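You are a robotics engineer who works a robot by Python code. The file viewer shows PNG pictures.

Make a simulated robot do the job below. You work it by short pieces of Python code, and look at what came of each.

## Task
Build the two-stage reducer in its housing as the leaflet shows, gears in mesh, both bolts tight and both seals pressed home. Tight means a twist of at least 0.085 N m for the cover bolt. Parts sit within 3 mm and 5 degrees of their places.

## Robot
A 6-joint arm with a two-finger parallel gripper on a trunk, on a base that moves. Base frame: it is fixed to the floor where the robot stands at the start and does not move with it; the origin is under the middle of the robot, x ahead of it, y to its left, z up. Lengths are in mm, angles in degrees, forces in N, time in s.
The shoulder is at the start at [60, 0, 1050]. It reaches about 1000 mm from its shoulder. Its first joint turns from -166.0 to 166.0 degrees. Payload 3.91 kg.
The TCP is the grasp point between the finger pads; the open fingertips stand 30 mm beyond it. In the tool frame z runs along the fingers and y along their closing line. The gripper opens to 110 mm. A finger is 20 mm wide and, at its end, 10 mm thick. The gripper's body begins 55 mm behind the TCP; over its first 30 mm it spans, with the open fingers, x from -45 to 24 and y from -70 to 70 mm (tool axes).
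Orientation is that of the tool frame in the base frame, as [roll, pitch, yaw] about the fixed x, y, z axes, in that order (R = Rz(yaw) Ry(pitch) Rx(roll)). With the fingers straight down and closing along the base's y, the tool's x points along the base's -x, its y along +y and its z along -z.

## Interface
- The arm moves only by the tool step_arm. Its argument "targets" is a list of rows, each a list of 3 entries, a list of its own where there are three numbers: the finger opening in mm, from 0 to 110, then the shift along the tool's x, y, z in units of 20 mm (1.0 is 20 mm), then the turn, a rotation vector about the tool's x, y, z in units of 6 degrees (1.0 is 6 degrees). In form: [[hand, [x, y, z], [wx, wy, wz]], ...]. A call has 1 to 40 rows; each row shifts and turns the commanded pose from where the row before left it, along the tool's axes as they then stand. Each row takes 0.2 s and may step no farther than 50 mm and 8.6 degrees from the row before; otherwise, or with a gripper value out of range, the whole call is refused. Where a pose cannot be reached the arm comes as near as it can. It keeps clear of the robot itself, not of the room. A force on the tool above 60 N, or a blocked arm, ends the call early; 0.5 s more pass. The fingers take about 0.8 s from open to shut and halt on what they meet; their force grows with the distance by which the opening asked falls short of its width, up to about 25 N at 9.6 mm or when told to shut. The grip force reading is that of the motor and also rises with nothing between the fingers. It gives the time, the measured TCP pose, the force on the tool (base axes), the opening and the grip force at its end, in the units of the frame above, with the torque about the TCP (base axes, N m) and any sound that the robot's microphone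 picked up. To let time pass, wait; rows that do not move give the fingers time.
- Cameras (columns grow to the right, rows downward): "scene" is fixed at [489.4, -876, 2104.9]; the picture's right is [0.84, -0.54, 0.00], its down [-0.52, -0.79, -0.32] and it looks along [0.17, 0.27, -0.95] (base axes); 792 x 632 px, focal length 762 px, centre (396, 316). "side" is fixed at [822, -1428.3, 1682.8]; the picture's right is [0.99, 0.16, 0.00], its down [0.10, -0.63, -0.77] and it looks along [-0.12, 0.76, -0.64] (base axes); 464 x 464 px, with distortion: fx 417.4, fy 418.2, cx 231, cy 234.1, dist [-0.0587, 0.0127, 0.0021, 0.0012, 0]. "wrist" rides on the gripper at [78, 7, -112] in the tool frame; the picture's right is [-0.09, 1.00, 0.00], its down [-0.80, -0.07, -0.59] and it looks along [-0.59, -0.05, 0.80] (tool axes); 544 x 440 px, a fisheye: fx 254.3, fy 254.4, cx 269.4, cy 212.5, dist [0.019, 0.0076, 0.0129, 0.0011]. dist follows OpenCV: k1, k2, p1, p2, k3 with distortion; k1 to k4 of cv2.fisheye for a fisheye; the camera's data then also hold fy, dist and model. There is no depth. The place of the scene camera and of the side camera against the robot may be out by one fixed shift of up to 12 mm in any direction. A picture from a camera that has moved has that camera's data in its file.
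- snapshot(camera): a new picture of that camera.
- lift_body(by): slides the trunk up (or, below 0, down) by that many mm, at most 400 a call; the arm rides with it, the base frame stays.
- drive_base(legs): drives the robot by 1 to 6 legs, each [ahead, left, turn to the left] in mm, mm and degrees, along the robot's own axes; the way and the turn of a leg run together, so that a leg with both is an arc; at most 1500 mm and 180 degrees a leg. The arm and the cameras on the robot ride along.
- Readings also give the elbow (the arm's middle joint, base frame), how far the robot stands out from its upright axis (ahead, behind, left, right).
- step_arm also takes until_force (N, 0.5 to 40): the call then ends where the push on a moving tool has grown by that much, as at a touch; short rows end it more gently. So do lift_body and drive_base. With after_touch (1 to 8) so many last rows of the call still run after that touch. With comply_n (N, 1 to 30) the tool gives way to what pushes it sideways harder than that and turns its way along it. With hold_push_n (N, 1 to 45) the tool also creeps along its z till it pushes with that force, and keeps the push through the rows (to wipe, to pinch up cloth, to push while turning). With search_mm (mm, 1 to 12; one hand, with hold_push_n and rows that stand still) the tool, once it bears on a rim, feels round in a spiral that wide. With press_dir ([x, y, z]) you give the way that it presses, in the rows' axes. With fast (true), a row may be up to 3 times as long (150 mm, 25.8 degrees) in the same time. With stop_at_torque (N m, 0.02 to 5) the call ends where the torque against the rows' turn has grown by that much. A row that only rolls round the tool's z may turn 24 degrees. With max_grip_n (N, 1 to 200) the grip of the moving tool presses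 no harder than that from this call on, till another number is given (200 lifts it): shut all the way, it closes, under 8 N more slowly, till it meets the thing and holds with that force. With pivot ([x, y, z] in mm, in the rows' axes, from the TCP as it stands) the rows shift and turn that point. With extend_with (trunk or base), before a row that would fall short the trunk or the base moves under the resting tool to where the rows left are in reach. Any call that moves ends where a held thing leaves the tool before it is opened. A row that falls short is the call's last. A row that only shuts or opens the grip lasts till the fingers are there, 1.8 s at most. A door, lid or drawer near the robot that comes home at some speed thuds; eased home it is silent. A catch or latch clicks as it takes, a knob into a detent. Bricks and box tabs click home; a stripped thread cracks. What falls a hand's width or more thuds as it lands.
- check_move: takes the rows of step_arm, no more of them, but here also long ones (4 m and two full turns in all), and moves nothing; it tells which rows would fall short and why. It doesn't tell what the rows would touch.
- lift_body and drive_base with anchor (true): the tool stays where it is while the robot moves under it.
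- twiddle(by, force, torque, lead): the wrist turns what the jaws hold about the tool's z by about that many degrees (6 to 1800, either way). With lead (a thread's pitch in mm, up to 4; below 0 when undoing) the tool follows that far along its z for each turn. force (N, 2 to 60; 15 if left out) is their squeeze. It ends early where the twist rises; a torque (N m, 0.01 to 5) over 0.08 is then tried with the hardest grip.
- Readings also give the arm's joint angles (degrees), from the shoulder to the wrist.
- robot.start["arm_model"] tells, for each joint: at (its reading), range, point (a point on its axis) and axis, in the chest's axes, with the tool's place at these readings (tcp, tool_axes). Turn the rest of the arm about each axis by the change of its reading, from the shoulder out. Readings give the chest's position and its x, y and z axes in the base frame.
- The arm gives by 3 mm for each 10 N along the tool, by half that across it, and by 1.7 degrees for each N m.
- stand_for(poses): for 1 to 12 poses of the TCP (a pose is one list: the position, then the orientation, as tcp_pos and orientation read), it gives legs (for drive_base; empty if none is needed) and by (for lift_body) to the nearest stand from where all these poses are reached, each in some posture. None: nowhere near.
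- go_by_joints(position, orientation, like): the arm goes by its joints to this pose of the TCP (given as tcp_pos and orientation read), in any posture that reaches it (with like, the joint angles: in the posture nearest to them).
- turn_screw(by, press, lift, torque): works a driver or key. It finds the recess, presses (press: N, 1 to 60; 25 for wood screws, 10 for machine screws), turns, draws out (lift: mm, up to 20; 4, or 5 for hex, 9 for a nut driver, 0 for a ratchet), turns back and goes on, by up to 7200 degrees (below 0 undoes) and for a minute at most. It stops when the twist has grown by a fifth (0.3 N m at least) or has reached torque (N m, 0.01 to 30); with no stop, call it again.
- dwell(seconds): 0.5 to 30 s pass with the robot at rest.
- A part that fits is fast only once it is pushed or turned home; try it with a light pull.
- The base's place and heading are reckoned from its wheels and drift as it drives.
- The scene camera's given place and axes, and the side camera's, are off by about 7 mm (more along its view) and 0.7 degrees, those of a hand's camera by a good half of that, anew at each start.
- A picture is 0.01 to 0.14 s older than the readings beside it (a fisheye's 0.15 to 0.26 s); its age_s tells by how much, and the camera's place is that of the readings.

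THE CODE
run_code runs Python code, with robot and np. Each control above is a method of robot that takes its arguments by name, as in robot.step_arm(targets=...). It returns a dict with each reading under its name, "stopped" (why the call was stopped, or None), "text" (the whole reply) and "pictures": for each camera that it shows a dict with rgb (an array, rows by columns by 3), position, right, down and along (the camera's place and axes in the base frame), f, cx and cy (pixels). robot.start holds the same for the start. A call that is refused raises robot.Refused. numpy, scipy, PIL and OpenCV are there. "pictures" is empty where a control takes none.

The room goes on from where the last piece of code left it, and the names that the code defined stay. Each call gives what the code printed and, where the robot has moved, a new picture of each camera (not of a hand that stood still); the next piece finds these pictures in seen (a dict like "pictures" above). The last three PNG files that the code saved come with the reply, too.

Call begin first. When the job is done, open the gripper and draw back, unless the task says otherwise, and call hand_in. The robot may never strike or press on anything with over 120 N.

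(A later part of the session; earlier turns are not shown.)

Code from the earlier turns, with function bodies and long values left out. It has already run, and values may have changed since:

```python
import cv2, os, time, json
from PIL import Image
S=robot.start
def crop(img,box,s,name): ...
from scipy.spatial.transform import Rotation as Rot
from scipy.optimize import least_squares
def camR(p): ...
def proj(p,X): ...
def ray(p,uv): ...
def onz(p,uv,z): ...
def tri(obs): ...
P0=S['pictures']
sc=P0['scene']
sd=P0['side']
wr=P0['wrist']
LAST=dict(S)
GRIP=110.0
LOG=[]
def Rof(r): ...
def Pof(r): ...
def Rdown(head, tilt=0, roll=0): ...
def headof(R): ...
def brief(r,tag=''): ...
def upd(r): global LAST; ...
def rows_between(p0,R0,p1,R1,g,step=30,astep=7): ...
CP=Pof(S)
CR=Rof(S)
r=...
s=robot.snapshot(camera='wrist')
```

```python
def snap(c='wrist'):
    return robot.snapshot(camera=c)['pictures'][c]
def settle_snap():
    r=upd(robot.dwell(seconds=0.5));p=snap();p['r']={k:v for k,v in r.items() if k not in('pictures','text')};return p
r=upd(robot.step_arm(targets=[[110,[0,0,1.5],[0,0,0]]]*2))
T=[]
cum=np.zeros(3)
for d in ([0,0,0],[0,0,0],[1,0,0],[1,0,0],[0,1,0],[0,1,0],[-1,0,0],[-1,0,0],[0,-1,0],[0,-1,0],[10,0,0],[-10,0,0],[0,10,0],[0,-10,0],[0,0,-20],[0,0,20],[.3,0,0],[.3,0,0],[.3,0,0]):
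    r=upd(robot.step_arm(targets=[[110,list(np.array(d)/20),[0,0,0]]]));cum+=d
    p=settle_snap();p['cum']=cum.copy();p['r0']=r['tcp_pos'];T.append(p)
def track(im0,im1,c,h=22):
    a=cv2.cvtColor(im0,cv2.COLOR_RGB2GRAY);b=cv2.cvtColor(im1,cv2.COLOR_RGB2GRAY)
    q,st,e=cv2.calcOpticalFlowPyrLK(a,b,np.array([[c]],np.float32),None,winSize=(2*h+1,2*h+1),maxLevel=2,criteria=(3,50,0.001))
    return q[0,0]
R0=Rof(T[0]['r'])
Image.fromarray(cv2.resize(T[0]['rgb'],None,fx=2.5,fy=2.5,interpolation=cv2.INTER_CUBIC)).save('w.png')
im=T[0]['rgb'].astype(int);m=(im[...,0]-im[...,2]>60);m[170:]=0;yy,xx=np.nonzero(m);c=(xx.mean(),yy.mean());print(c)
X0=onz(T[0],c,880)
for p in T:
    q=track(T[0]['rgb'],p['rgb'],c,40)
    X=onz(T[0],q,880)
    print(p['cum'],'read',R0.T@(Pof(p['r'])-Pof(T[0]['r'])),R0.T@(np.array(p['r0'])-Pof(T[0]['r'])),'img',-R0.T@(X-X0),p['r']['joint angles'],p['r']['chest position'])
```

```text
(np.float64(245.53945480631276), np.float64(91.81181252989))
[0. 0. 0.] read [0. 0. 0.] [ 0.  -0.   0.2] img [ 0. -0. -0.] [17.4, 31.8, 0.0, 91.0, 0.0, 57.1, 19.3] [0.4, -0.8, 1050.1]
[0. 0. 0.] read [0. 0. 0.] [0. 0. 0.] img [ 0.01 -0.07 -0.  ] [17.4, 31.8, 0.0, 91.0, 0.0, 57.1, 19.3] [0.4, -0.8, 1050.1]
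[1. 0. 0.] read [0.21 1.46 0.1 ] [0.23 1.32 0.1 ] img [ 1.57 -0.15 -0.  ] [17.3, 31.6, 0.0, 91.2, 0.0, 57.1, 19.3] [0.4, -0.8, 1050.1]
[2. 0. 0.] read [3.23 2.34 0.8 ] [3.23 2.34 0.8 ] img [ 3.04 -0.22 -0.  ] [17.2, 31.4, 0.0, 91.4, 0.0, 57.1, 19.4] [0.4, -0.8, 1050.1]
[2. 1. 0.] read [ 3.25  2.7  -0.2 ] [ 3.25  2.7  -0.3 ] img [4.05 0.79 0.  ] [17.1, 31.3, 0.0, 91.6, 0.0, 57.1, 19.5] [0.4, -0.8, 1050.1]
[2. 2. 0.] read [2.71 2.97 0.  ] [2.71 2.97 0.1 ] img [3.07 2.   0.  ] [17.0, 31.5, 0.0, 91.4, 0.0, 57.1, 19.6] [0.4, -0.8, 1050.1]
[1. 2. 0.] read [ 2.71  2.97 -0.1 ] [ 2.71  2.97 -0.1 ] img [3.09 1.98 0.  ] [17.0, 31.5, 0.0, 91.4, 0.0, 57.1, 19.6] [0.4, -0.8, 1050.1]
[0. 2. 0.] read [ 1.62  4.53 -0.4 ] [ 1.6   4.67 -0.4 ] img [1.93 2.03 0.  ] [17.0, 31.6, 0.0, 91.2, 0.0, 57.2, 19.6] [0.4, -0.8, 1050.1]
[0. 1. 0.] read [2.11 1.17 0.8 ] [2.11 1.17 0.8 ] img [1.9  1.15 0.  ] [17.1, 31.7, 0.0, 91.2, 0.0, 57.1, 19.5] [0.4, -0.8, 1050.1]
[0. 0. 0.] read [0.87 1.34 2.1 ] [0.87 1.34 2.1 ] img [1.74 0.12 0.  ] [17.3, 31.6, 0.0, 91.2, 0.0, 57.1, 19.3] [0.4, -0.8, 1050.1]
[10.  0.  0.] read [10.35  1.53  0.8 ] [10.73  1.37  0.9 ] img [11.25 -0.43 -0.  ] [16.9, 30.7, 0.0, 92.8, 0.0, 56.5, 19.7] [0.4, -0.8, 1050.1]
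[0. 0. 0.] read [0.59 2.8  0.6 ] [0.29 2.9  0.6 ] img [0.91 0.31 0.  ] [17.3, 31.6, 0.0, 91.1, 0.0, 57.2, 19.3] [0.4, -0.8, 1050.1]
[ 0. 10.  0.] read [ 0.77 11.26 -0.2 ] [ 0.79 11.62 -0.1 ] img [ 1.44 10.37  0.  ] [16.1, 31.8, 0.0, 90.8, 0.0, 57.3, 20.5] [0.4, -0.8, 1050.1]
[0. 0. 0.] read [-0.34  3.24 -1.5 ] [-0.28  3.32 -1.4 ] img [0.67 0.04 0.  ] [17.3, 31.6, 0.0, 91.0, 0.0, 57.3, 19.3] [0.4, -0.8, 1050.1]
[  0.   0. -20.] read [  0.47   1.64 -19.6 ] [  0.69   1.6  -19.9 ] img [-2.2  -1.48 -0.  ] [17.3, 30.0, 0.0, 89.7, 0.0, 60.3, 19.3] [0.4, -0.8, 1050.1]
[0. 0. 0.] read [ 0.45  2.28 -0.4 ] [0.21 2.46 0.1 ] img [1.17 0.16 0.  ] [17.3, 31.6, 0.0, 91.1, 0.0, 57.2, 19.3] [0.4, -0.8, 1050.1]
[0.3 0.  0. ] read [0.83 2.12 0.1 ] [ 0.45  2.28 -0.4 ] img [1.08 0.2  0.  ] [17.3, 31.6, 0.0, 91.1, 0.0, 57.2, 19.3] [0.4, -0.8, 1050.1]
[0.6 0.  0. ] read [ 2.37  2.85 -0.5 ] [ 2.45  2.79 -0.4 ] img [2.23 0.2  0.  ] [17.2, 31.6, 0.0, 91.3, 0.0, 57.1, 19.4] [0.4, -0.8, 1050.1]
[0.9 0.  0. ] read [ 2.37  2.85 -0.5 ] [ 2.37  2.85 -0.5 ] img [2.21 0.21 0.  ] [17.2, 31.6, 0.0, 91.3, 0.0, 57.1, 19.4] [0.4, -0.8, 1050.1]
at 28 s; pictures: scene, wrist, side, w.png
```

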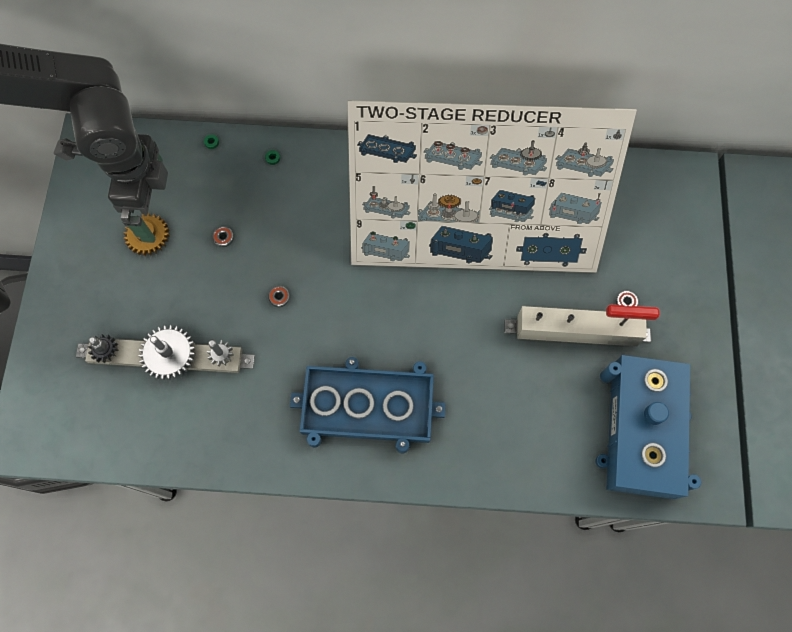

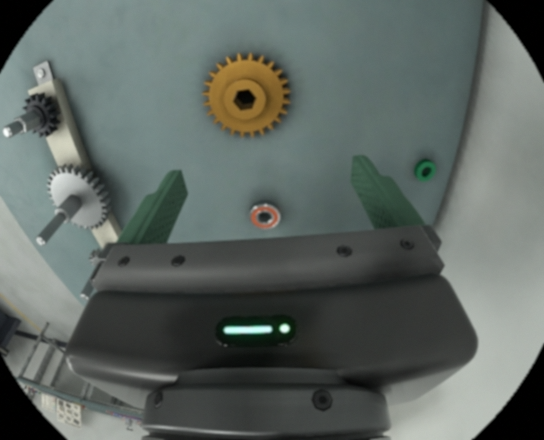

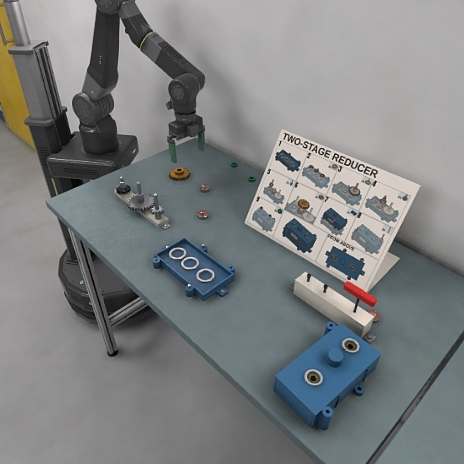

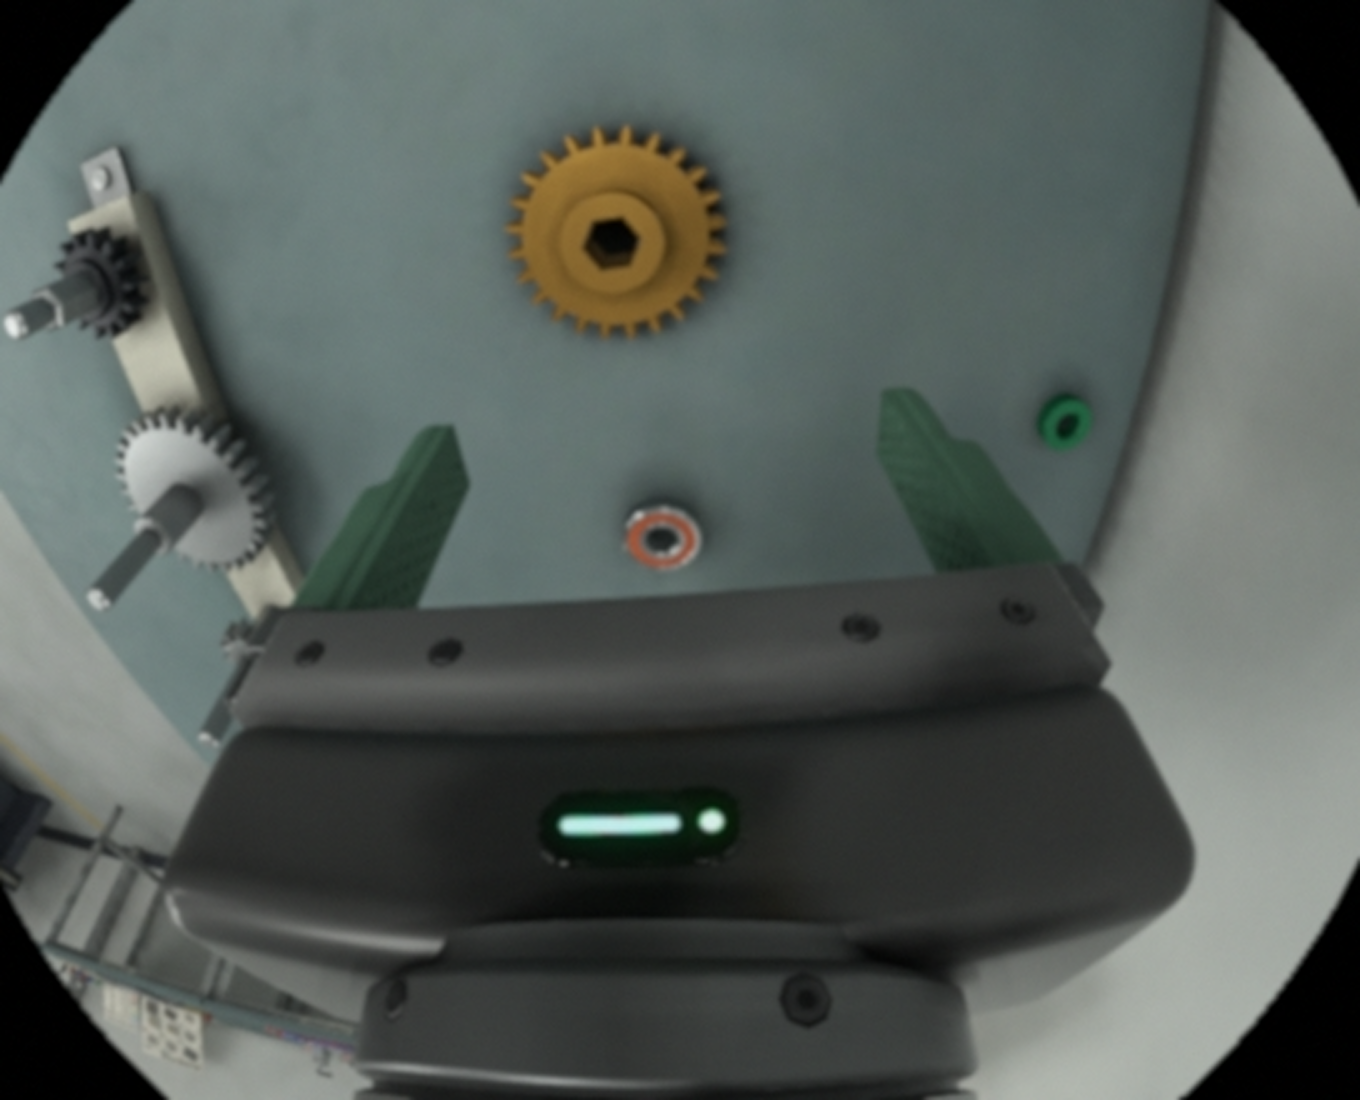

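```python
AM=S['arm_model']
def fk(r):
    q=np.array(r['joint angles']);R=np.eye(3);t=np.zeros(3)
    for i in range(7):
        ax=np.array(AM['axis'][i],float)
        if np.linalg.norm(ax)<.5: continue
        ax/=np.linalg.norm(ax)
        Ri=Rot.from_rotvec(ax*np.radians(q[i]-AM['at'][i])).as_matrix();pt=np.array(AM['point'][i])
        t=t+R@(pt-Ri@pt);R=R@Ri
    p=R@np.array(AM['tcp'])+t;Rt=R@np.array(AM['tool_axes']).T
    C=np.array(r['chest axes']).T
    return C@p+np.array(r['chest position']),C@Rt
for r in LOG[:12]:
    p,R=fk(r);print(p,Pof(r)-p,np.degrees(Rot.from_matrix(R.T@Rof(r)).as_rotvec()))
p0,_=fk(T[0]['r'])
for p in T: print(p['cum'],R0.T@(fk(p['r'])[0]-p0))
D=np.array([Pof(r)-fk(r)[0] for r in LOG]);print(D.mean(0),D.std(0))
# nominal camera in the tool frame
for p in T[:1]+T[3:8]:
    R=Rof(p['r']);print(R.T@(p['position']-Pof(p['r'])),np.round(camR(p)@R,4).tolist())
```

```text
[ 482.2  -201.44 1060.28] [ 1.3   1.44 -0.68] [-0.03 -0.05 -0.01]
[ 481.55 -201.34 1060.01] [ 1.55  1.74 -0.31] [ 0.   -0.06 -0.01]
[ 480.86 -201.02 1061.13] [1.04 1.02 0.27] [ 0.04  0.04 -0.01]
[ 471.87 -194.9  1061.08] [ 1.83  0.8  -0.78] [ 0.14 -0.04 -0.01]
[ 480.17 -201.75 1061.1 ] [ 0.83 -0.65 -1.3 ] [ 0.01  0.05 -0.01]
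[ 479.1  -199.66 1061.11] [ 1.3  -0.94 -0.81] [ 0.01 -0.05 -0.01]
[ 478.42 -199.45 1061.37] [ 1.28  0.45 -0.17] [ 0.01 -0.05 -0.01]
[ 479.21 -198.83 1061.32] [ 0.09 -0.17 -0.72] [ 0.04  0.04 -0.01]
[ 478.56 -199.56 1059.96] [ 1.44  2.06 -1.16] [ 0.01 -0.06 -0.01]
[ 478.66 -200.38 1019.32] [-0.26  0.08 -1.32] [ 0.01  0.04 -0.01]
[ 479.16 -199.68 1059.23] [1.64 0.88 0.97] [ 0.04 -0.06  0.09]
[ 479.41 -199.74  998.96] [-0.81 -0.96  0.44] [ 0.01  0.04 -0.01]
[0. 0. 0.] [0. 0. 0.]
[0. 0. 0.] [0. 0. 0.]
[1. 0. 0.] [ 1.44  0.35 -0.69]
[2. 0. 0.] [ 2.9   0.68 -1.33]
[2. 1. 0.] [ 4.43  0.98 -1.18]
[2. 2. 0.] [ 3.29  2.23 -0.55]
[1. 2. 0.] [ 3.29  2.23 -0.55]
[0. 2. 0.] [ 2.26  2.6  -0.66]
[0. 1. 0.] [1.85 1.9  0.16]
[0. 0. 0.] [ 1.44  0.35 -0.69]
[10.  0.  0.] [10.99  0.32 -0.19]
[0. 0. 0.] [ 1.06  0.48 -1.12]
[ 0. 10.  0.] [ 1.38 10.6  -0.98]
[0. 0. 0.] [ 0.67  0.62 -1.6 ]
[  0.   0. -20.] [  0.45   0.68 -20.9 ]
[0. 0. 0.] [ 1.06  0.48 -1.12]
[0.3 0.  0. ] [ 1.06  0.48 -1.12]
[0.6 0.  0. ] [ 2.33  0.88 -0.21]
[0.9 0.  0. ] [ 2.33  0.88 -0.21]
[ 0.54  0.45 -0.52] [0.77 0.76 0.77]
[  78.73    7.55 -110.5 ] [[-0.0862, 0.9963, -0.0002], [-0.8009, -0.0695, -0.5947], [-0.5926, -0.0511, 0.8039]]
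[  77.68    4.97 -113.3 ] [[-0.0883, 0.9961, -0.0002], [-0.8011, -0.0712, -0.5943], [-0.592, -0.0524, 0.8043]]
[  79.72    4.7  -112.1 ] [[-0.0879, 0.9961, -0.0002], [-0.8016, -0.0708, -0.5937], [-0.5914, -0.052, 0.8047]]
[  78.67    6.97 -112.  ] [[-0.0909, 0.9958, -0.0002], [-0.8009, -0.0732, -0.5943], [-0.5918, -0.0539, 0.8043]]
[  78.67    6.97 -111.9 ] [[-0.0909, 0.9958, -0.0002], [-0.8009, -0.0732, -0.5944], [-0.5919, -0.0538, 0.8043]]
[  78.2     5.33 -110.7 ] [[-0.0884, 0.9961, 0.0013], [-0.8018, -0.0703, -0.5933], [-0.5909, -0.0535, 0.8049]]
at 28 s; pictures: none, as the robot has not moved
```

```python
def pose(r=None):
    r=r or LAST
    p,R=fk(r);return 0.78*p+0.22*(Pof(r)-np.array([.3,.3,-.4])),R
def send(rows,**kw):
    out=None
    for i in range(0,len(rows),40):
        out=upd(robot.step_arm(targets=rows[i:i+40],**kw))
        if out['stopped']: break
    return out
def goto(p,R=None,g=None,step=30,astep=7,check=True,quiet=True,**kw):
    global GRIP
    p0,R0=pose()
    if R is None: R=R0
    if g is not None: GRIP=float(g)
    rows=rows_between(p0,R0,np.array(p,float),R,GRIP,step,astep)
    if check and len(rows)>1:
        c=robot.check_move(targets=rows[:40])['text']
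        if 'every row is in reach' not in c: raise RuntimeError(c)
    r=send(rows,**kw)
    if r['stopped'] and 'until_force' not in kw: brief(r); raise RuntimeError('stopped: '+str(r['stopped']))
    if not quiet: brief(r)
    return r
def grip(g,**kw):
    global GRIP
    GRIP=float(g);return upd(robot.step_arm(targets=[[GRIP,[0,0,0],[0,0,0]]],**kw))
CAM_T=np.array([78.,6.6,-112.]);CAM_R=Rot.from_matrix(np.array([[-0.0885,0.9961,0.],[-0.8012,-0.0712,-0.5941],[-0.5918,-0.0527,0.8044]])).as_matrix()
def setcam(p,P=None,R=None):
    if P is None: P,R=pose(p['r'])
    p['P']=P;p['R']=R
    p['position']=P+R@CAM_T;M=CAM_R@R.T;p['right'],p['down'],p['along']=M;return p
def look(n=1):
    r=upd(robot.dwell(seconds=0.5));p=snap()
    if n>1:
        a=p['rgb'].astype(np.float32)
        for i in range(n-1): a+=snap()['rgb']
        p['rgb']=np.clip(a/n+.5,0,255).astype(np.uint8)
    p['r']={k:v for k,v in r.items() if k not in('pictures','text')};return setcam(p)
def save(img,name,s=1):
    if s!=1: img=cv2.resize(img,None,fx=s,fy=s,interpolation=cv2.INTER_CUBIC)
    Image.fromarray(img).save(name)
def topview(p,c,z,half=30,res=0.2,head=90):
    # picture's up = direction head
    n=int(2*half/res);g=(np.arange(n)-(n-1)/2)*res;a=np.radians(head)
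    up=np.array([np.cos(a),np.sin(a),0]);rt=np.array([np.sin(a),-np.cos(a),0])
    X=np.array([c[0],c[1],z])+g[None,:,None]*rt-g[:,None,None]*up
    uv=proj(p,X.reshape(-1,3)).reshape(n,n,2).astype(np.float32)
    return cv2.remap(p['rgb'],uv[...,0],uv[...,1],cv2.INTER_CUBIC)
def tile(ims,nc):
    h=max(i.shape[0] for i in ims);w=max(i.shape[1] for i in ims);nr=-(-len(ims)//nc)
    o=np.zeros((nr*h,nc*w,3),np.uint8)
    for k,i in enumerate(ims): o[k//nc*h:k//nc*h+i.shape[0],k%nc*w:k%nc*w+i.shape[1]]=i
    return o
B1=np.array([539,-240,880.])
CAL=[]
for (dx,dy,z,h,t,ro) in [(0,0,1000,-37,0,0),(0,0,950,-37,0,0),(0,0,950,10,0,0),(0,0,950,55,0,0),(0,0,950,100,0,0),(20,20,1010,100,0,0),(0,0,1010,20,-20,0),(0,0,960,-37,-22,0),(20,-10,960,-37,22,0),(0,0,960,-37,0,18),(0,0,960,-37,0,-18),(0,0,950,-85,0,0),(0,0,950,-130,0,0),(-10,-20,1020,-130,0,0),(50,-40,950,-37,0,0),(50,-100,1020,-60,0,0)]:
    goto(B1*[1,1,0]+[dx,dy,z],Rdown(h,t,ro));CAL.append(look(2))
save(tile([p['rgb'][:300] for p in CAL],4),'cal.png',0.85)
```

```text
at 63 s; pictures: scene, wrist, side, cal.png
```

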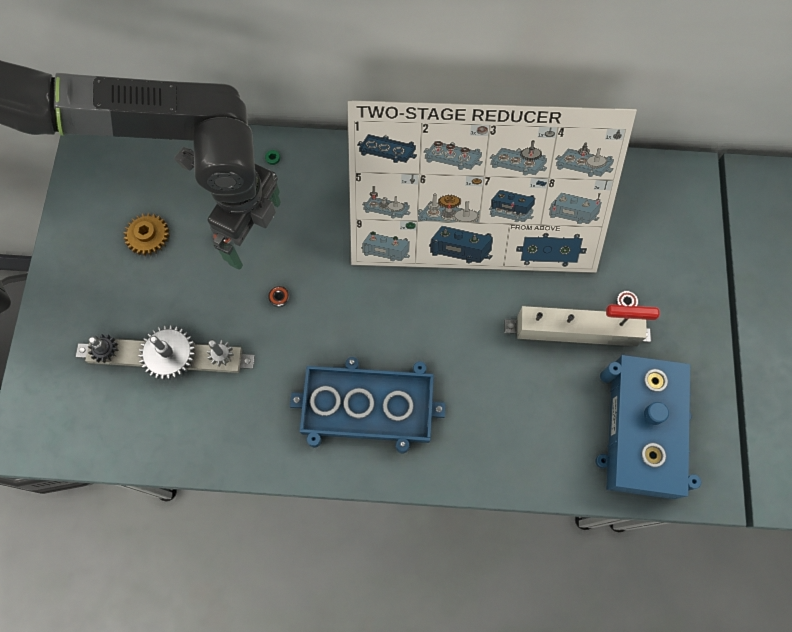

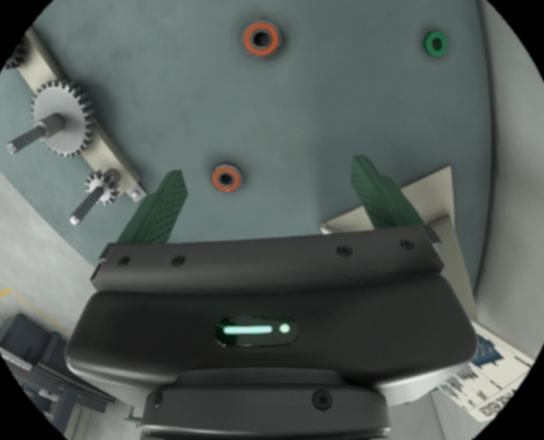

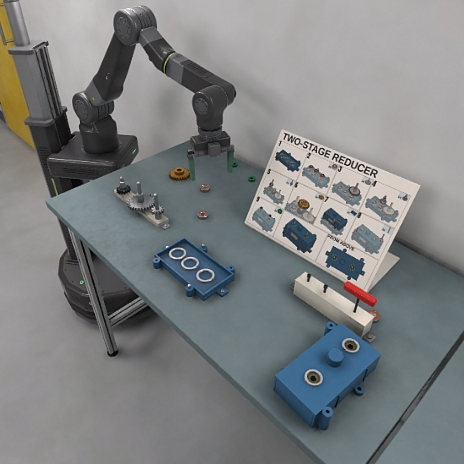

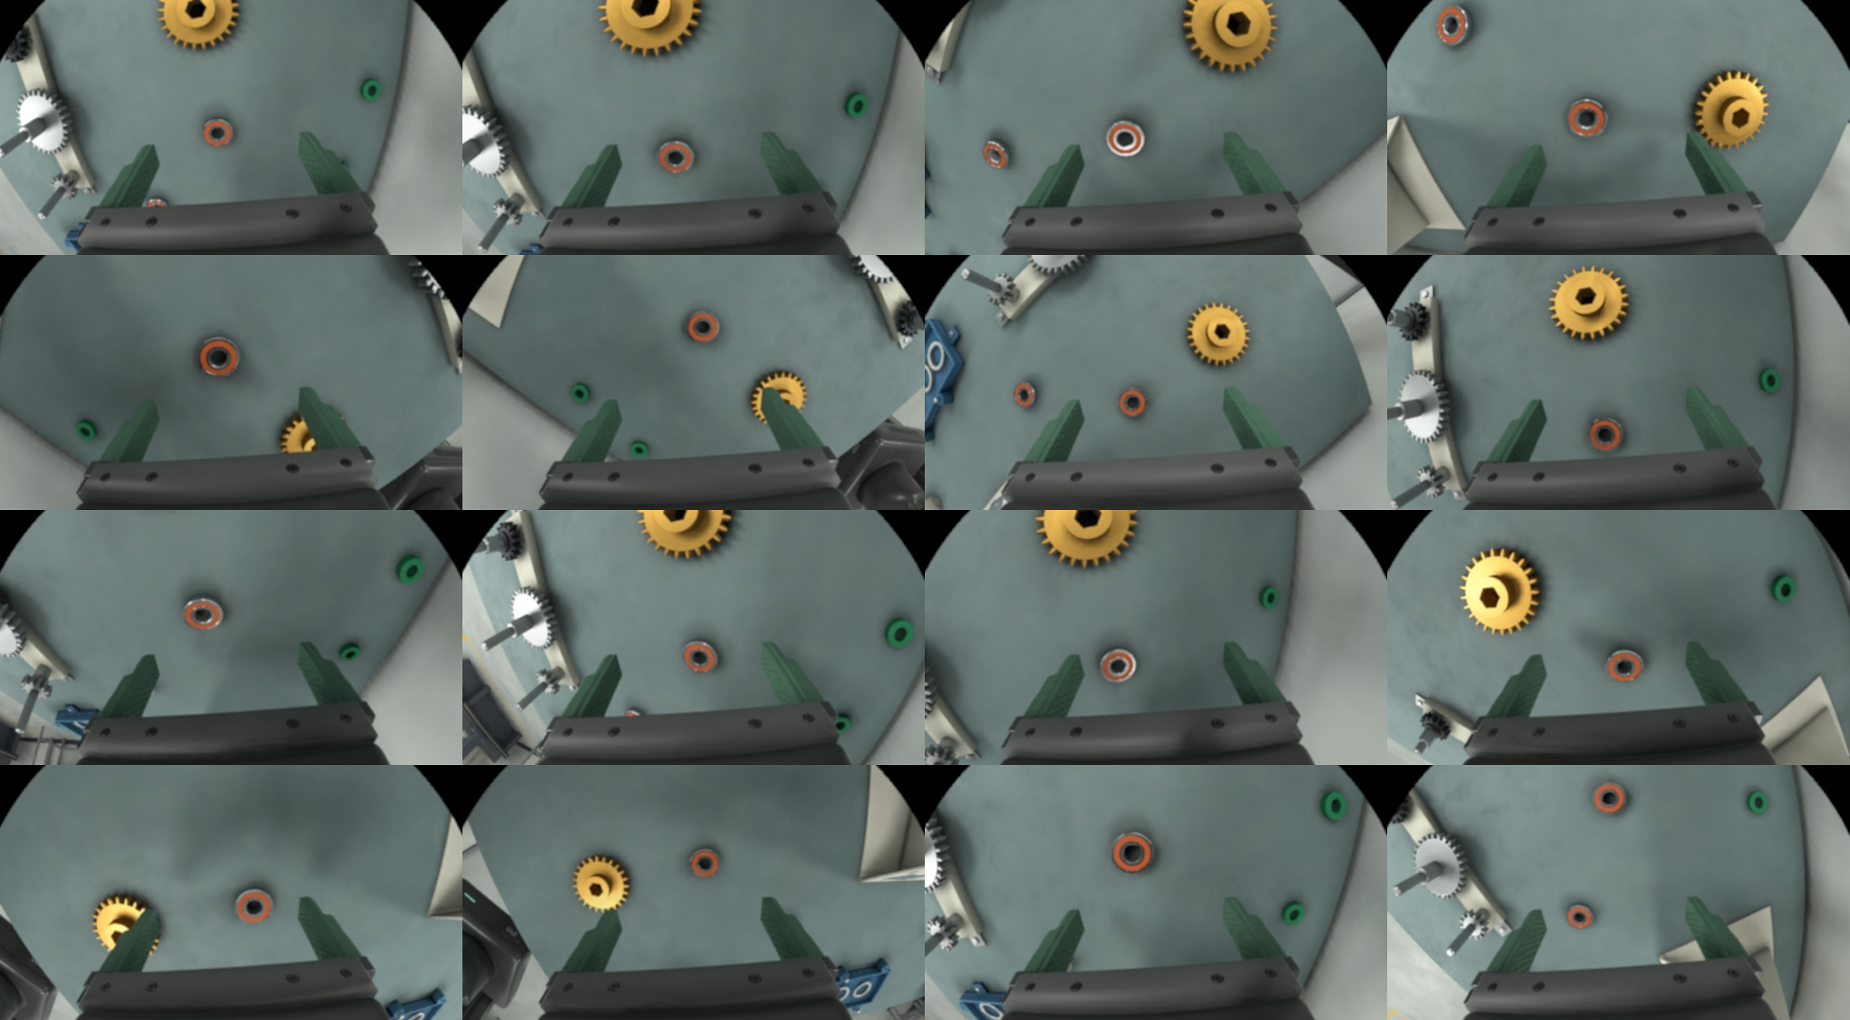

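```python
from scipy import ndimage as ndi
def redness(im):
    f=im.astype(np.float32);return f[...,0]-f[...,1]
def tv2w(c,z,ij,half,res,head=90):
    n=int(2*half/res);a=np.radians(head);up=np.array([np.cos(a),np.sin(a),0]);rt=np.array([np.sin(a),-np.cos(a),0])
    return np.array([c[0],c[1],z])+(ij[0]-(n-1)/2)*res*rt-(ij[1]-(n-1)/2)*res*up
def samp(p,X,f):
    uv=proj(p,X.reshape(-1,3));return ndi.map_coordinates(f,[uv[:,1],uv[:,0]],order=3,mode='nearest').reshape(X.shape[:-1])
def ringfit(p,c,f,r0,r1,ang=None,it=4,mode='ridge',sgn=1,dbg=False,R=np.eye(3),fixr=None):
    # fits a circle in the plane through c (normal R[:,2]); ridge: centroid of f over r0..r1; edge: strongest radial step of sign sgn
    c=np.array(c,float);a=np.radians(np.arange(0,360,4.) if ang is None else np.array(ang,float));rr=np.arange(r0,r1,0.1)
    e=np.stack([np.cos(a),np.sin(a)],1);E=e@R[:,:2].T
    for k in range(it):
        v=samp(p,c+E[:,None,:]*rr[None,:,None],f)
        if mode=='ridge':
            w=np.clip(v-(0.35*v.max(1,keepdims=True)+0.65*v.min(1,keepdims=True)),0,None);rad=(w*rr).sum(1)/(w.sum(1)+1e-9)
        else:
            g=ndi.gaussian_filter1d(v,3,axis=1,order=1,mode='nearest');g=np.abs(g) if sgn==0 else g*sgn
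            w=np.clip(g-0.6*g.max(1,keepdims=True),0,None);j=g.argmax(1);w*=np.abs(rr[None]-rr[j][:,None])<1.0;rad=(w*rr).sum(1)/(w.sum(1)+1e-9)
        pts=e*rad[:,None]
        if fixr is None: s=least_squares(lambda x:np.linalg.norm(pts-x[:2],axis=1)-x[2],[0,0,np.median(rad)],loss='cauchy',f_scale=0.15);rf=s.x[2]
        else: s=least_squares(lambda x:np.linalg.norm(pts-x[:2],axis=1)-fixr,[0,0],loss='cauchy',f_scale=0.15);rf=fixr
        c=c+R[:,:2]@s.x[:2]
    return c,rf,float(np.median(np.abs(s.fun)))
def blob(p,c,z,fn,half=35):
    im=topview(p,c,z,half,0.4);m=fn(im);l,n=ndi.label(m)
    if n==0: return None,0
    s=ndi.sum(m,l,range(1,n+1));k=np.argmax(s)+1;mm=ndi.binary_fill_holes(l==k);yy,xx=np.nonzero(mm)
    return tv2w(c,z,(xx.mean(),yy.mean()),half,0.4),mm.sum()*.16
OBS=[]
for i,p in enumerate(CAL):
    for name,c in (('b1',(539,-250,880)),('b2',(564,-395,880))):
        uv=proj(p,c)[0]
        if not(10<uv[1]<215 and 20<uv[0]<520): continue
        c1,a=blob(p,c,880,lambda im:redness(im)>25)
        if a<150: continue
        c2,rad,e=ringfit(p,c1,redness(p['rgb']),5,17)
        print(i,name,c2,round(rad,2),round(e,2))
        OBS.append((i,name,proj(p,c2)[0]))
save(tile([topview(p,(430,-165),895,55,0.4) for p in CAL],6),'cal.png')
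```

```text
0 b1 [ 547.41 -268.17  880.  ] 12.84 0.02
1 b1 [ 547.83 -268.65  880.  ] 13.0 0.03
2 b1 [ 550.64 -268.98  880.  ] 13.09 0.02
2 b2 [ 576.39 -423.85  880.  ] 13.02 0.05
3 b1 [ 551.41 -267.27  880.  ] 13.08 0.02
3 b2 [ 577.42 -421.94  880.  ] 13.17 0.03
4 b1 [ 551.72 -265.09  880.  ] 13.02 0.03
5 b1 [ 551.4  -266.01  880.  ] 12.86 0.02
6 b1 [ 548.3 -270.3  880. ] 12.86 0.03
6 b2 [ 574.14 -423.57  880.  ] 12.84 0.06
7 b1 [ 546.05 -266.52  880.  ] 12.96 0.03
8 b1 [ 549.85 -270.64  880.  ] 13.0 0.04
9 b1 [ 547.25 -271.24  880.  ] 13.09 0.04
10 b1 [ 549.27 -266.29  880.  ] 12.9 0.03
11 b1 [ 546.96 -267.18  880.  ] 13.03 0.04
12 b1 [ 546.74 -264.5   880.  ] 12.95 0.03
13 b1 [ 547.55 -262.7   880.  ] 12.81 0.03
14 b1 [ 546.46 -267.44  880.  ] 13.05 0.03
15 b1 [ 544.55 -264.26  880.  ] 12.87 0.02
15 b2 [ 569.48 -416.21  880.  ] 12.73 0.04
at 63 s; pictures: cal.png
```

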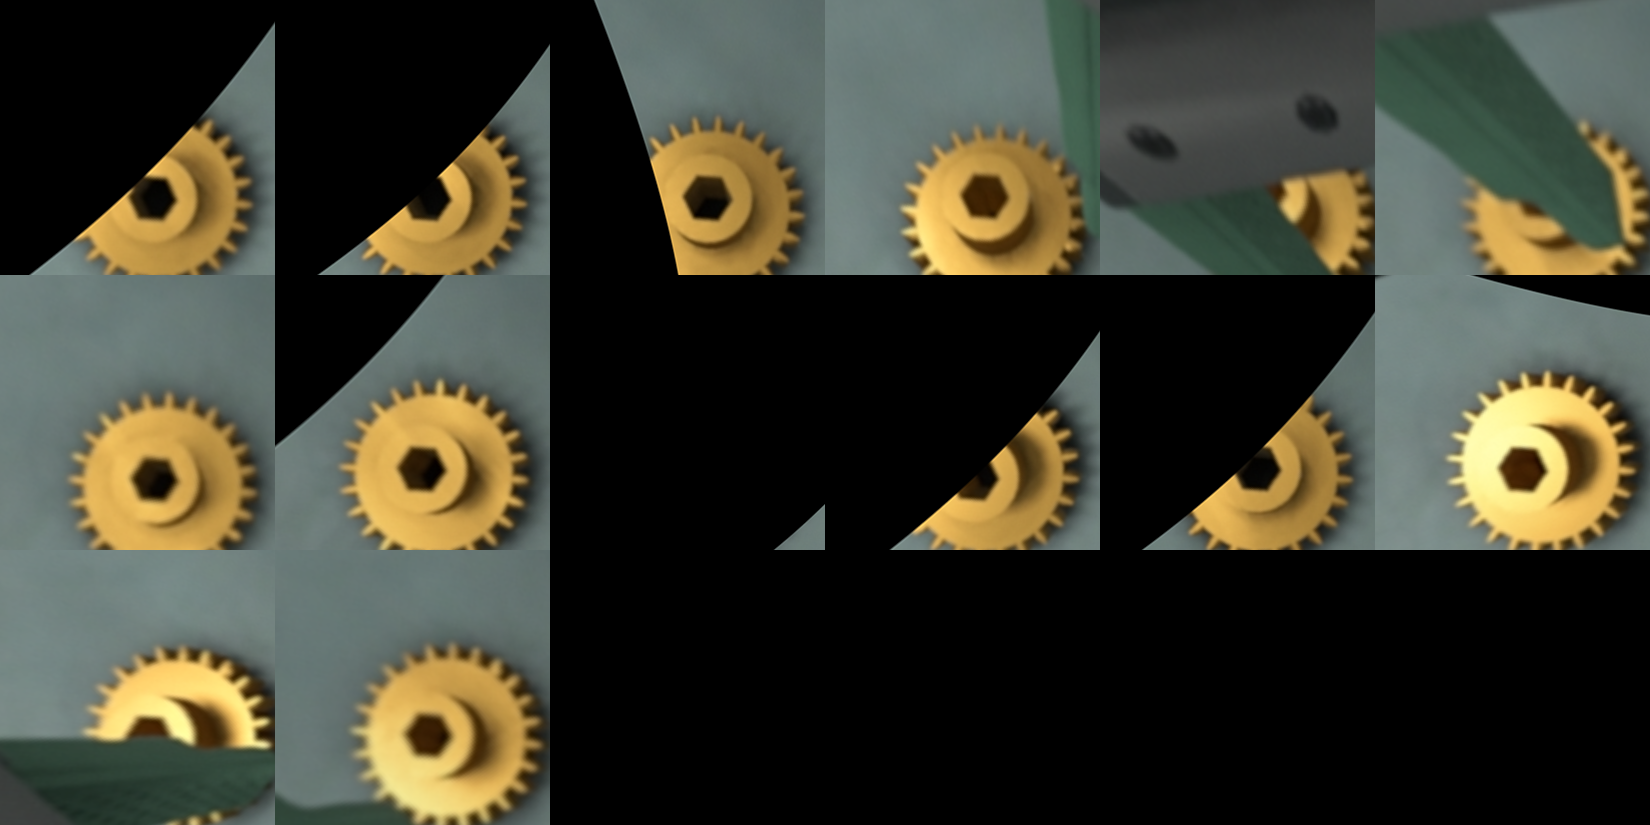

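```python
def hexhole(p,c,z):
    for k in range(3):
        im=topview(p,c,z,13,0.2).astype(float);g=im[...,1];th=0.5*(np.percentile(g,85)+np.percentile(g,15))
        l,n=ndi.label(g<th);m=l==l[65,65];yy,xx=np.nonzero(m);c=tv2w(c,z,(xx.mean(),yy.mean()),13,0.2)
    return c,m.sum()*.04
OBS=[o for o in OBS if o[1] in('b1','b2')]
for i in (0,2,3,6,7,11,13):
    c,a=hexhole(CAL[i],(436,-189,895),895);print(i,c,a);OBS.append((i,'g',proj(CAL[i],c)[0]))
names=['b1','b2','g'];X0={'b1':[548,-267,885],'b2':[574,-420,885],'g':[436,-189,900]}
RAD=[]
for i,n,uv in OBS:
    if n[0]=='b':
        c,rad,e=ringfit(CAL[i],onz(CAL[i],uv,880),redness(CAL[i]['rgb']),5,17);RAD.append((i,n,rad/(CAL[i]['position'][2]-880)))
CT0=np.array([78.,6.6,-112.]);CR0=CAM_R.copy()
def mkcam(p,x,dP):
    q={k:p[k] for k in('f','fy','cx','cy','dist','model')};R=p['R']@Rot.from_rotvec(np.radians(dP[3:])).as_matrix()
    q['position']=p['P']+dP[:3]+R@(CT0+x[:3]);M=CR0@Rot.from_rotvec(np.radians(x[3:6])).as_matrix()@R.T;q['right'],q['down'],q['along']=M;return q
def res(x,show=False):
    X=x[6:15].reshape(3,3);dP=x[16:].reshape(-1,6);o=[];cams=[mkcam(p,x,dP[i]) for i,p in enumerate(CAL)]
    for i,n,uv in OBS: o+=list((proj(cams[i],X[names.index(n)])[0]-uv)/0.15)
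    for i,n,k in RAD: o.append((k*(cams[i]['position'][2]-X[names.index(n)][2])-x[15])/0.08)
    o+=list((dP/np.array([.45,.45,.45,.04,.04,.04])).ravel());o+=list(x[:3]/4);o+=list(x[3:6]/.5);o.append((X[0,2]-X[1,2])/.3)
    return np.array(o)
x0=np.r_[np.zeros(6),np.array([X0[n] for n in names]).ravel(),12.6,np.zeros(6*len(CAL))]
s=least_squares(res,x0);print(s.cost,len(s.fun)-len(x0));C=np.linalg.inv(s.jac.T@s.jac)
print(s.x[:16]);print(np.sqrt(np.diag(C))[:16]);print(s.x[16:].reshape(-1,6))
```

```text
0 [ 431.42 -184.44  895.  ] 466.44
2 [ 438.16 -189.29  895.  ] 258.4
3 [ 439.08 -188.51  895.  ] 255.08
6 [ 436.97 -191.86  895.  ] 239.04
7 [ 433.8  -187.69  895.  ] 250.68
11 [ 434.22 -187.84  895.  ] 253.8
13 [ 436.55 -184.03  895.  ] 235.52
208.00020486381442 65
[   0.38   -0.15   -2.05    0.69    0.65    0.25  548.89 -265.32  888.35  573.51 -413.73  888.35  438.57 -187.62  900.79   12.56]
[0.59 0.43 0.72 0.1  0.13 0.16 0.15 0.16 0.72 0.5  0.61 0.76 0.44 0.38 0.8  0.04]
[[ 1.57 -2.66 -5.11 -0.   -0.03 -0.09]
 [ 0.21 -0.01  0.09 -0.   -0.   -0.  ]
 [-0.65  0.59  0.62 -0.01  0.01 -0.04]
 [ 0.18  0.09  0.24  0.03  0.   -0.02]
 [-0.22  0.18  0.03 -0.   -0.    0.  ]
 [ 0.31 -0.23 -0.    0.    0.   -0.  ]
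 [-0.59  0.57  1.1  -0.02  0.01 -0.01]
 [-0.23  0.03  1.28 -0.01  0.01  0.03]
 [-0.12  0.47 -0.05 -0.    0.01  0.  ]
 [-0.13  0.34 -0.36 -0.    0.   -0.  ]
 [-0.37 -0.42  0.11  0.01  0.    0.  ]
 [-0.38  0.97  0.72 -0.01 -0.01  0.06]
 [ 0.03 -0.23  0.2  -0.   -0.    0.  ]
 [-0.24  0.44  1.19  0.02  0.    0.02]
 [ 0.33  0.05 -0.07 -0.   -0.    0.  ]
 [ 0.29 -0.18  0.   -0.   -0.    0.03]]
at 63 s; pictures: none, as the robot has not moved
```

```python
OBS=[o for o in OBS if not(o[0]==0 and o[1]=='g')]
s=least_squares(res,x0);print(s.cost,len(s.fun)-len(x0));C=np.linalg.inv(s.jac.T@s.jac)
print(s.x[:16]);print(np.sqrt(np.diag(C))[:16]);print(s.x[16:].reshape(-1,6)[:,:3].T)
CAM_T=CT0+s.x[:3];CAM_R=CR0@Rot.from_rotvec(np.radians(s.x[3:6])).as_matrix();XC=s.x.copy()
for p in CAL: setcam(p)
goto([500,-300,1000],Rdown(100))
FI=[]
for g in (110,70,40,20,0):
    grip(g);p=look(2);FI.append(p);print(p['r']['grip_width'],p['r']['grasp_force'])
def toolcam(p):
    q=dict(p);q['position']=CAM_T;q['right'],q['down'],q['along']=CAM_R;return q
def draw(p,polys,box=None,s=4,col=(255,0,255)):
    x0,y0,x1,y1=box or (0,0,p['rgb'].shape[1],p['rgb'].shape[0])
    im=cv2.resize(p['rgb'][y0:y1,x0:x1],None,fx=s,fy=s,interpolation=cv2.INTER_CUBIC)
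    for X in polys:
        uv=(proj(p,X)-[x0,y0]+.5)*s-.5
        if len(uv)==1: cv2.circle(im,tuple(np.round(uv[0]*16).astype(int).tolist()),32,col,-1,cv2.LINE_AA,4)
        else: cv2.polylines(im,[np.round(uv*16).astype(np.int32)],False,col,1,cv2.LINE_AA,4)
    return im
ims=[]
for p in FI:
    w=p['r']['grip_width']/2
    ims.append(draw(toolcam(p),[[[x,sg*w,z]] for sg in(1,-1) for x in(10,-10) for z in(30,15,0)],(140,140,420,250),5))
save(tile(ims[:1]+ims[2:3]+ims[4:],1),'f.png')
```

```text
13.692296895182777 63
[  -1.6     0.97   -2.7     0.42    0.25    0.08  548.92 -265.18  890.04  573.33 -412.72  890.04  440.79 -188.89  903.93   12.48]
[0.6  0.46 0.72 0.11 0.13 0.17 0.15 0.16 0.73 0.5  0.62 0.76 0.45 0.38 0.81 0.04]
[[-0.17  0.29 -0.01  0.62  0.09  0.22 -0.35 -0.18 -0.02 -0.19 -0.09 -0.28  0.1  -0.17 -0.16  0.3 ]
 [-0.05 -0.15  0.21  0.11  0.04 -0.28  0.48 -0.23  0.2   0.06 -0.27  0.02 -0.24 -0.25  0.18  0.18]
 [ 0.04  0.17 -0.29 -0.19 -0.01 -0.04 -0.05  0.36  0.02 -0.19  0.14 -0.15  0.18  0.1  -0.14  0.04]]
110.0 0.1
69.9 0.1
40.0 0.1
19.8 0.0
0.1 19.4
at 74 s; pictures: scene, wrist, side, f.png
```

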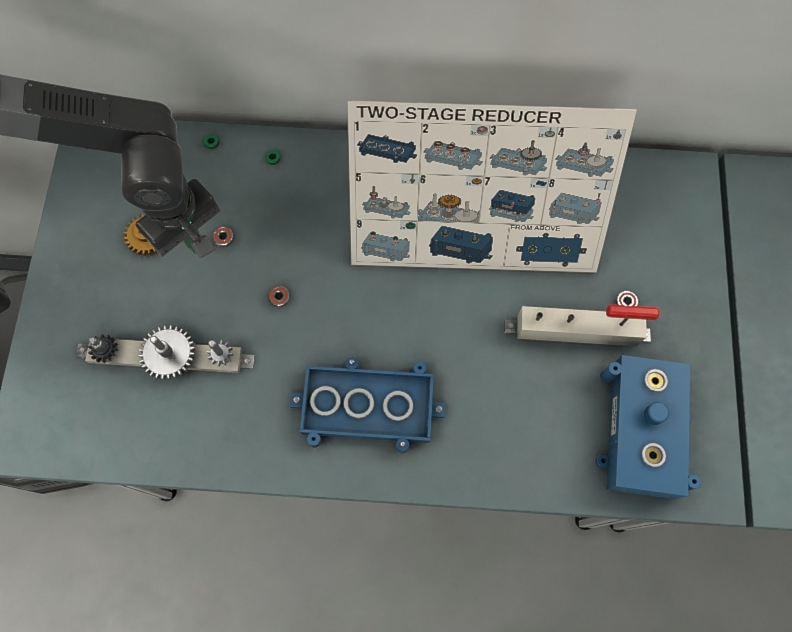

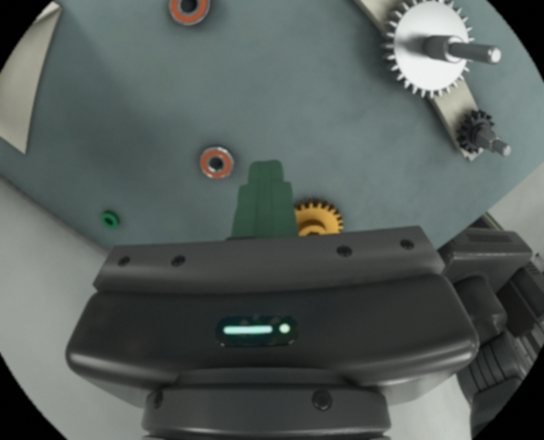

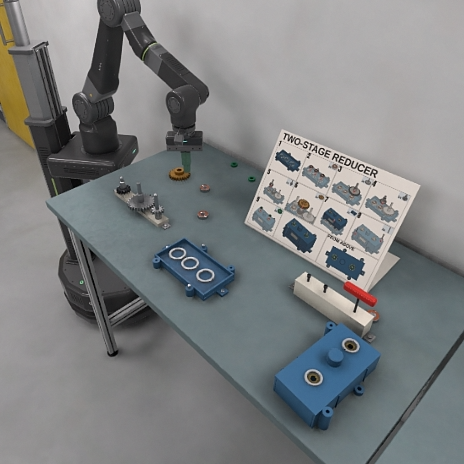

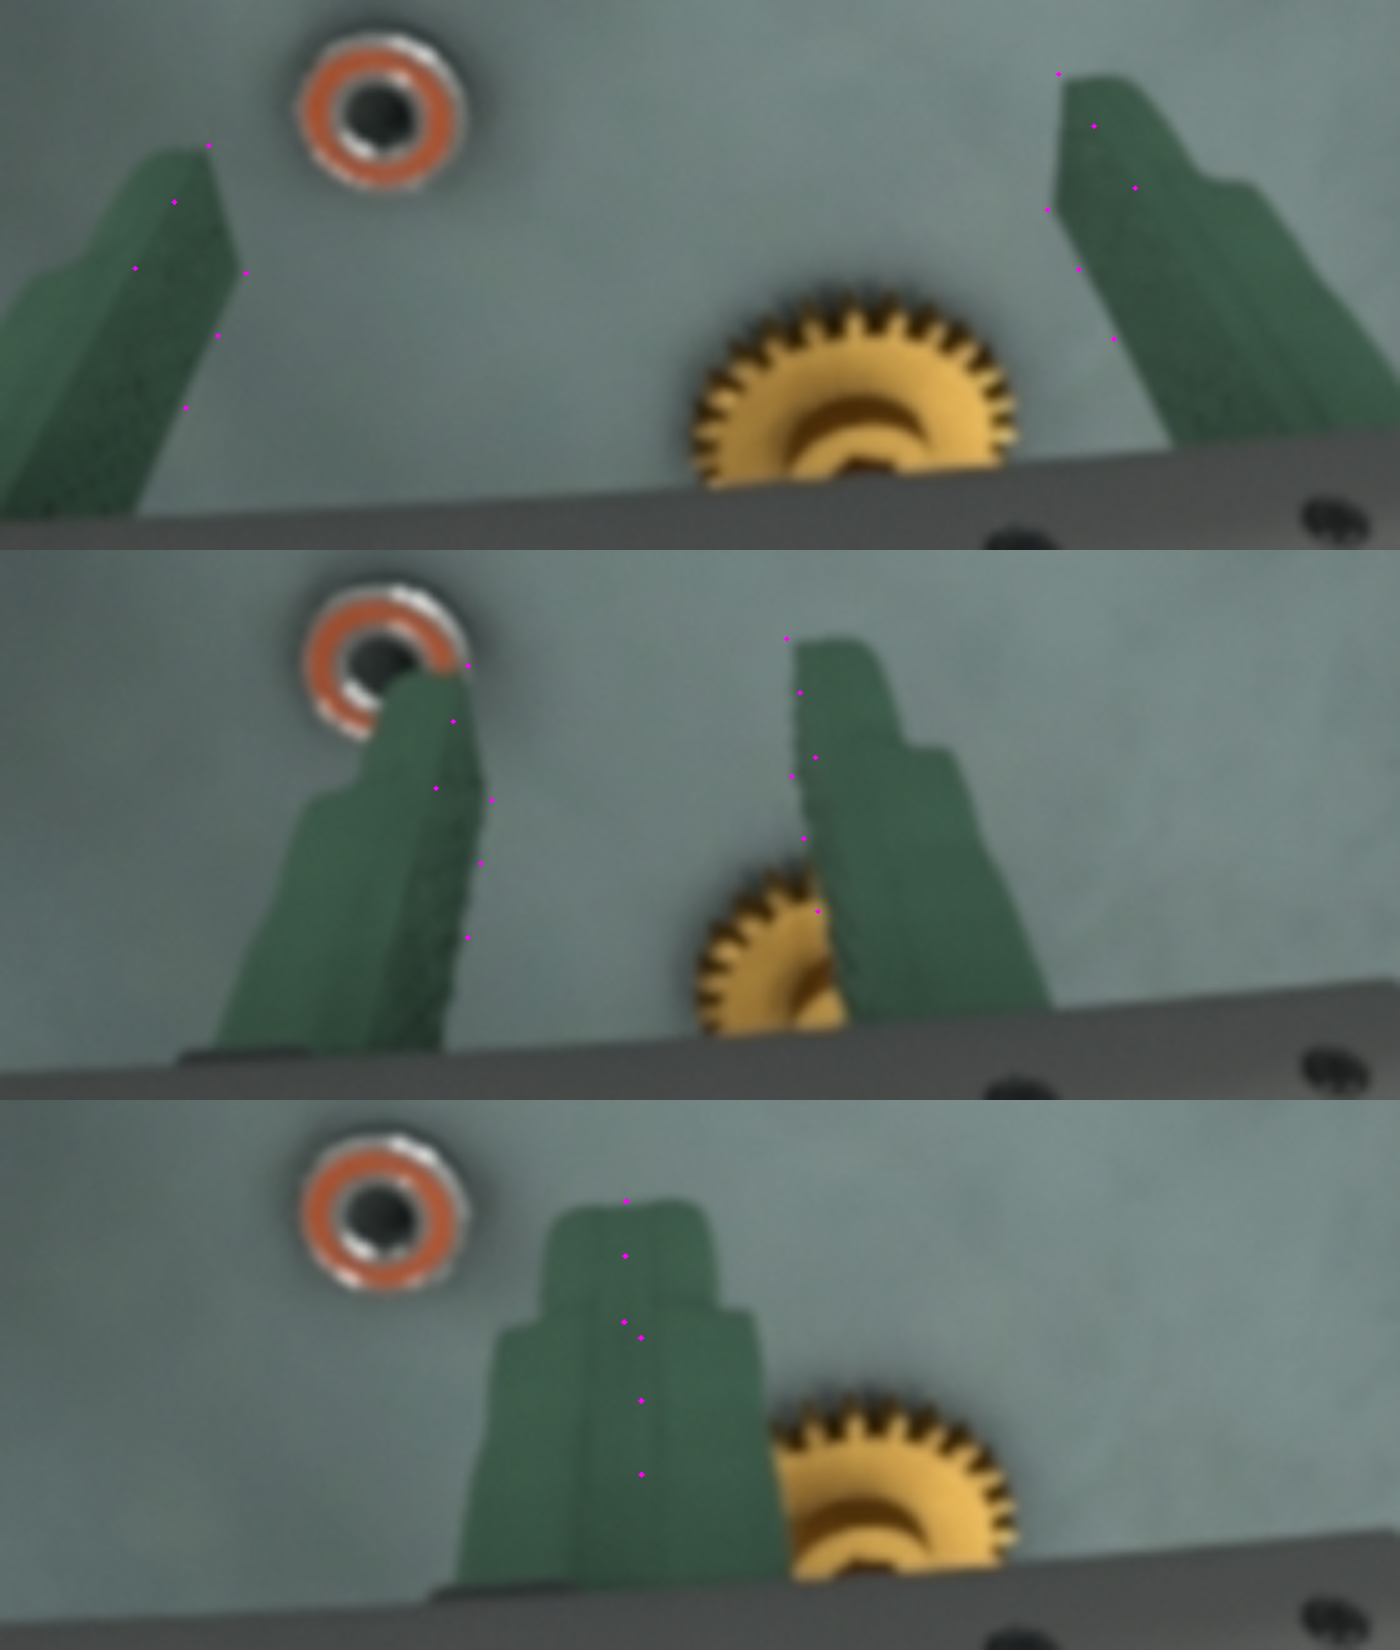

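```python
def rel(d,R=None,**kw):
    p,R0=pose();return goto(p+np.array(d,float),R if R is not None else R0,**kw)
def touch(dz,f=4,step=2.,**kw):
    # straight down (base z) until the push has grown by f
    p,R=pose();n=int(np.ceil(dz/step));d=(R.T@np.array([0,0,-dz/n])/20).tolist()
    return send([[GRIP,d,[0,0,0]]]*n,until_force=f,**kw)
goto([480,-300,925],Rdown(-37),g=20)
r=touch(24,4,1.0);print(r['text']);print(pose()[0])
r=upd(robot.dwell(seconds=1));brief(r);print(pose()[0])
rel([0,0,120],Rdown(-37),g=110)
V=[]
for p_,h in (([400,-420,1040],-37),([420,-430,1030],-127),([380,-330,1030],53),([520,-570,1020],-47)):
    goto(p_,Rdown(h));V.append(look(2))
save(tile([p['rgb'][:300] for p in V],2),'v.png',1.7)
```

```text
time: 82.9
tcp_pos: [481.1, -299.8, 910.3]
orientation: [-179.7, -0.1, 142.9]
ft_force: [0.0, 0.4, -0.5]
torque: [0.01, 0.01, 0.02]
grip_width: 20.1
grasp_force: 0.0
joint angles: [28.0, 45.3, 0.0, 85.2, -0.4, 49.6, 9.4]
elbow: [299.4, -124.5, 1387.1]
joints allow a turn about the tool's z of: [160.0, -180.0]
trunk travel left (down, up): [-465.0, 75.0]
robot x, y, heading: [1.2, -1.5, -0.1]
stands out: [571.0, 280.0, 280.0, 359.0]
chest position: [0.4, -1.3, 1050.4]
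chest axes: [[1.0, 0.0, -0.0011], [0.0, 1.0, 0.001], [0.0011, -0.001, 1.0]]
stopped in row 17: the force on the tool changed by as much as was asked; the commanded pose now lies on the row's line, as far along as the tool got
[ 480.85 -300.08  911.05]
 t 83.9 p [481.6, -297.8, 910.5] head -37.1 zax [-0.3 -0.2] F [0.8, 0.6, -0.3] T [-0.02, 0.01, 0.02] w 20.1 g 0.1   
[ 480.38 -298.55  911.14]
at 101 s; pictures: scene, wrist, side, v.png
```

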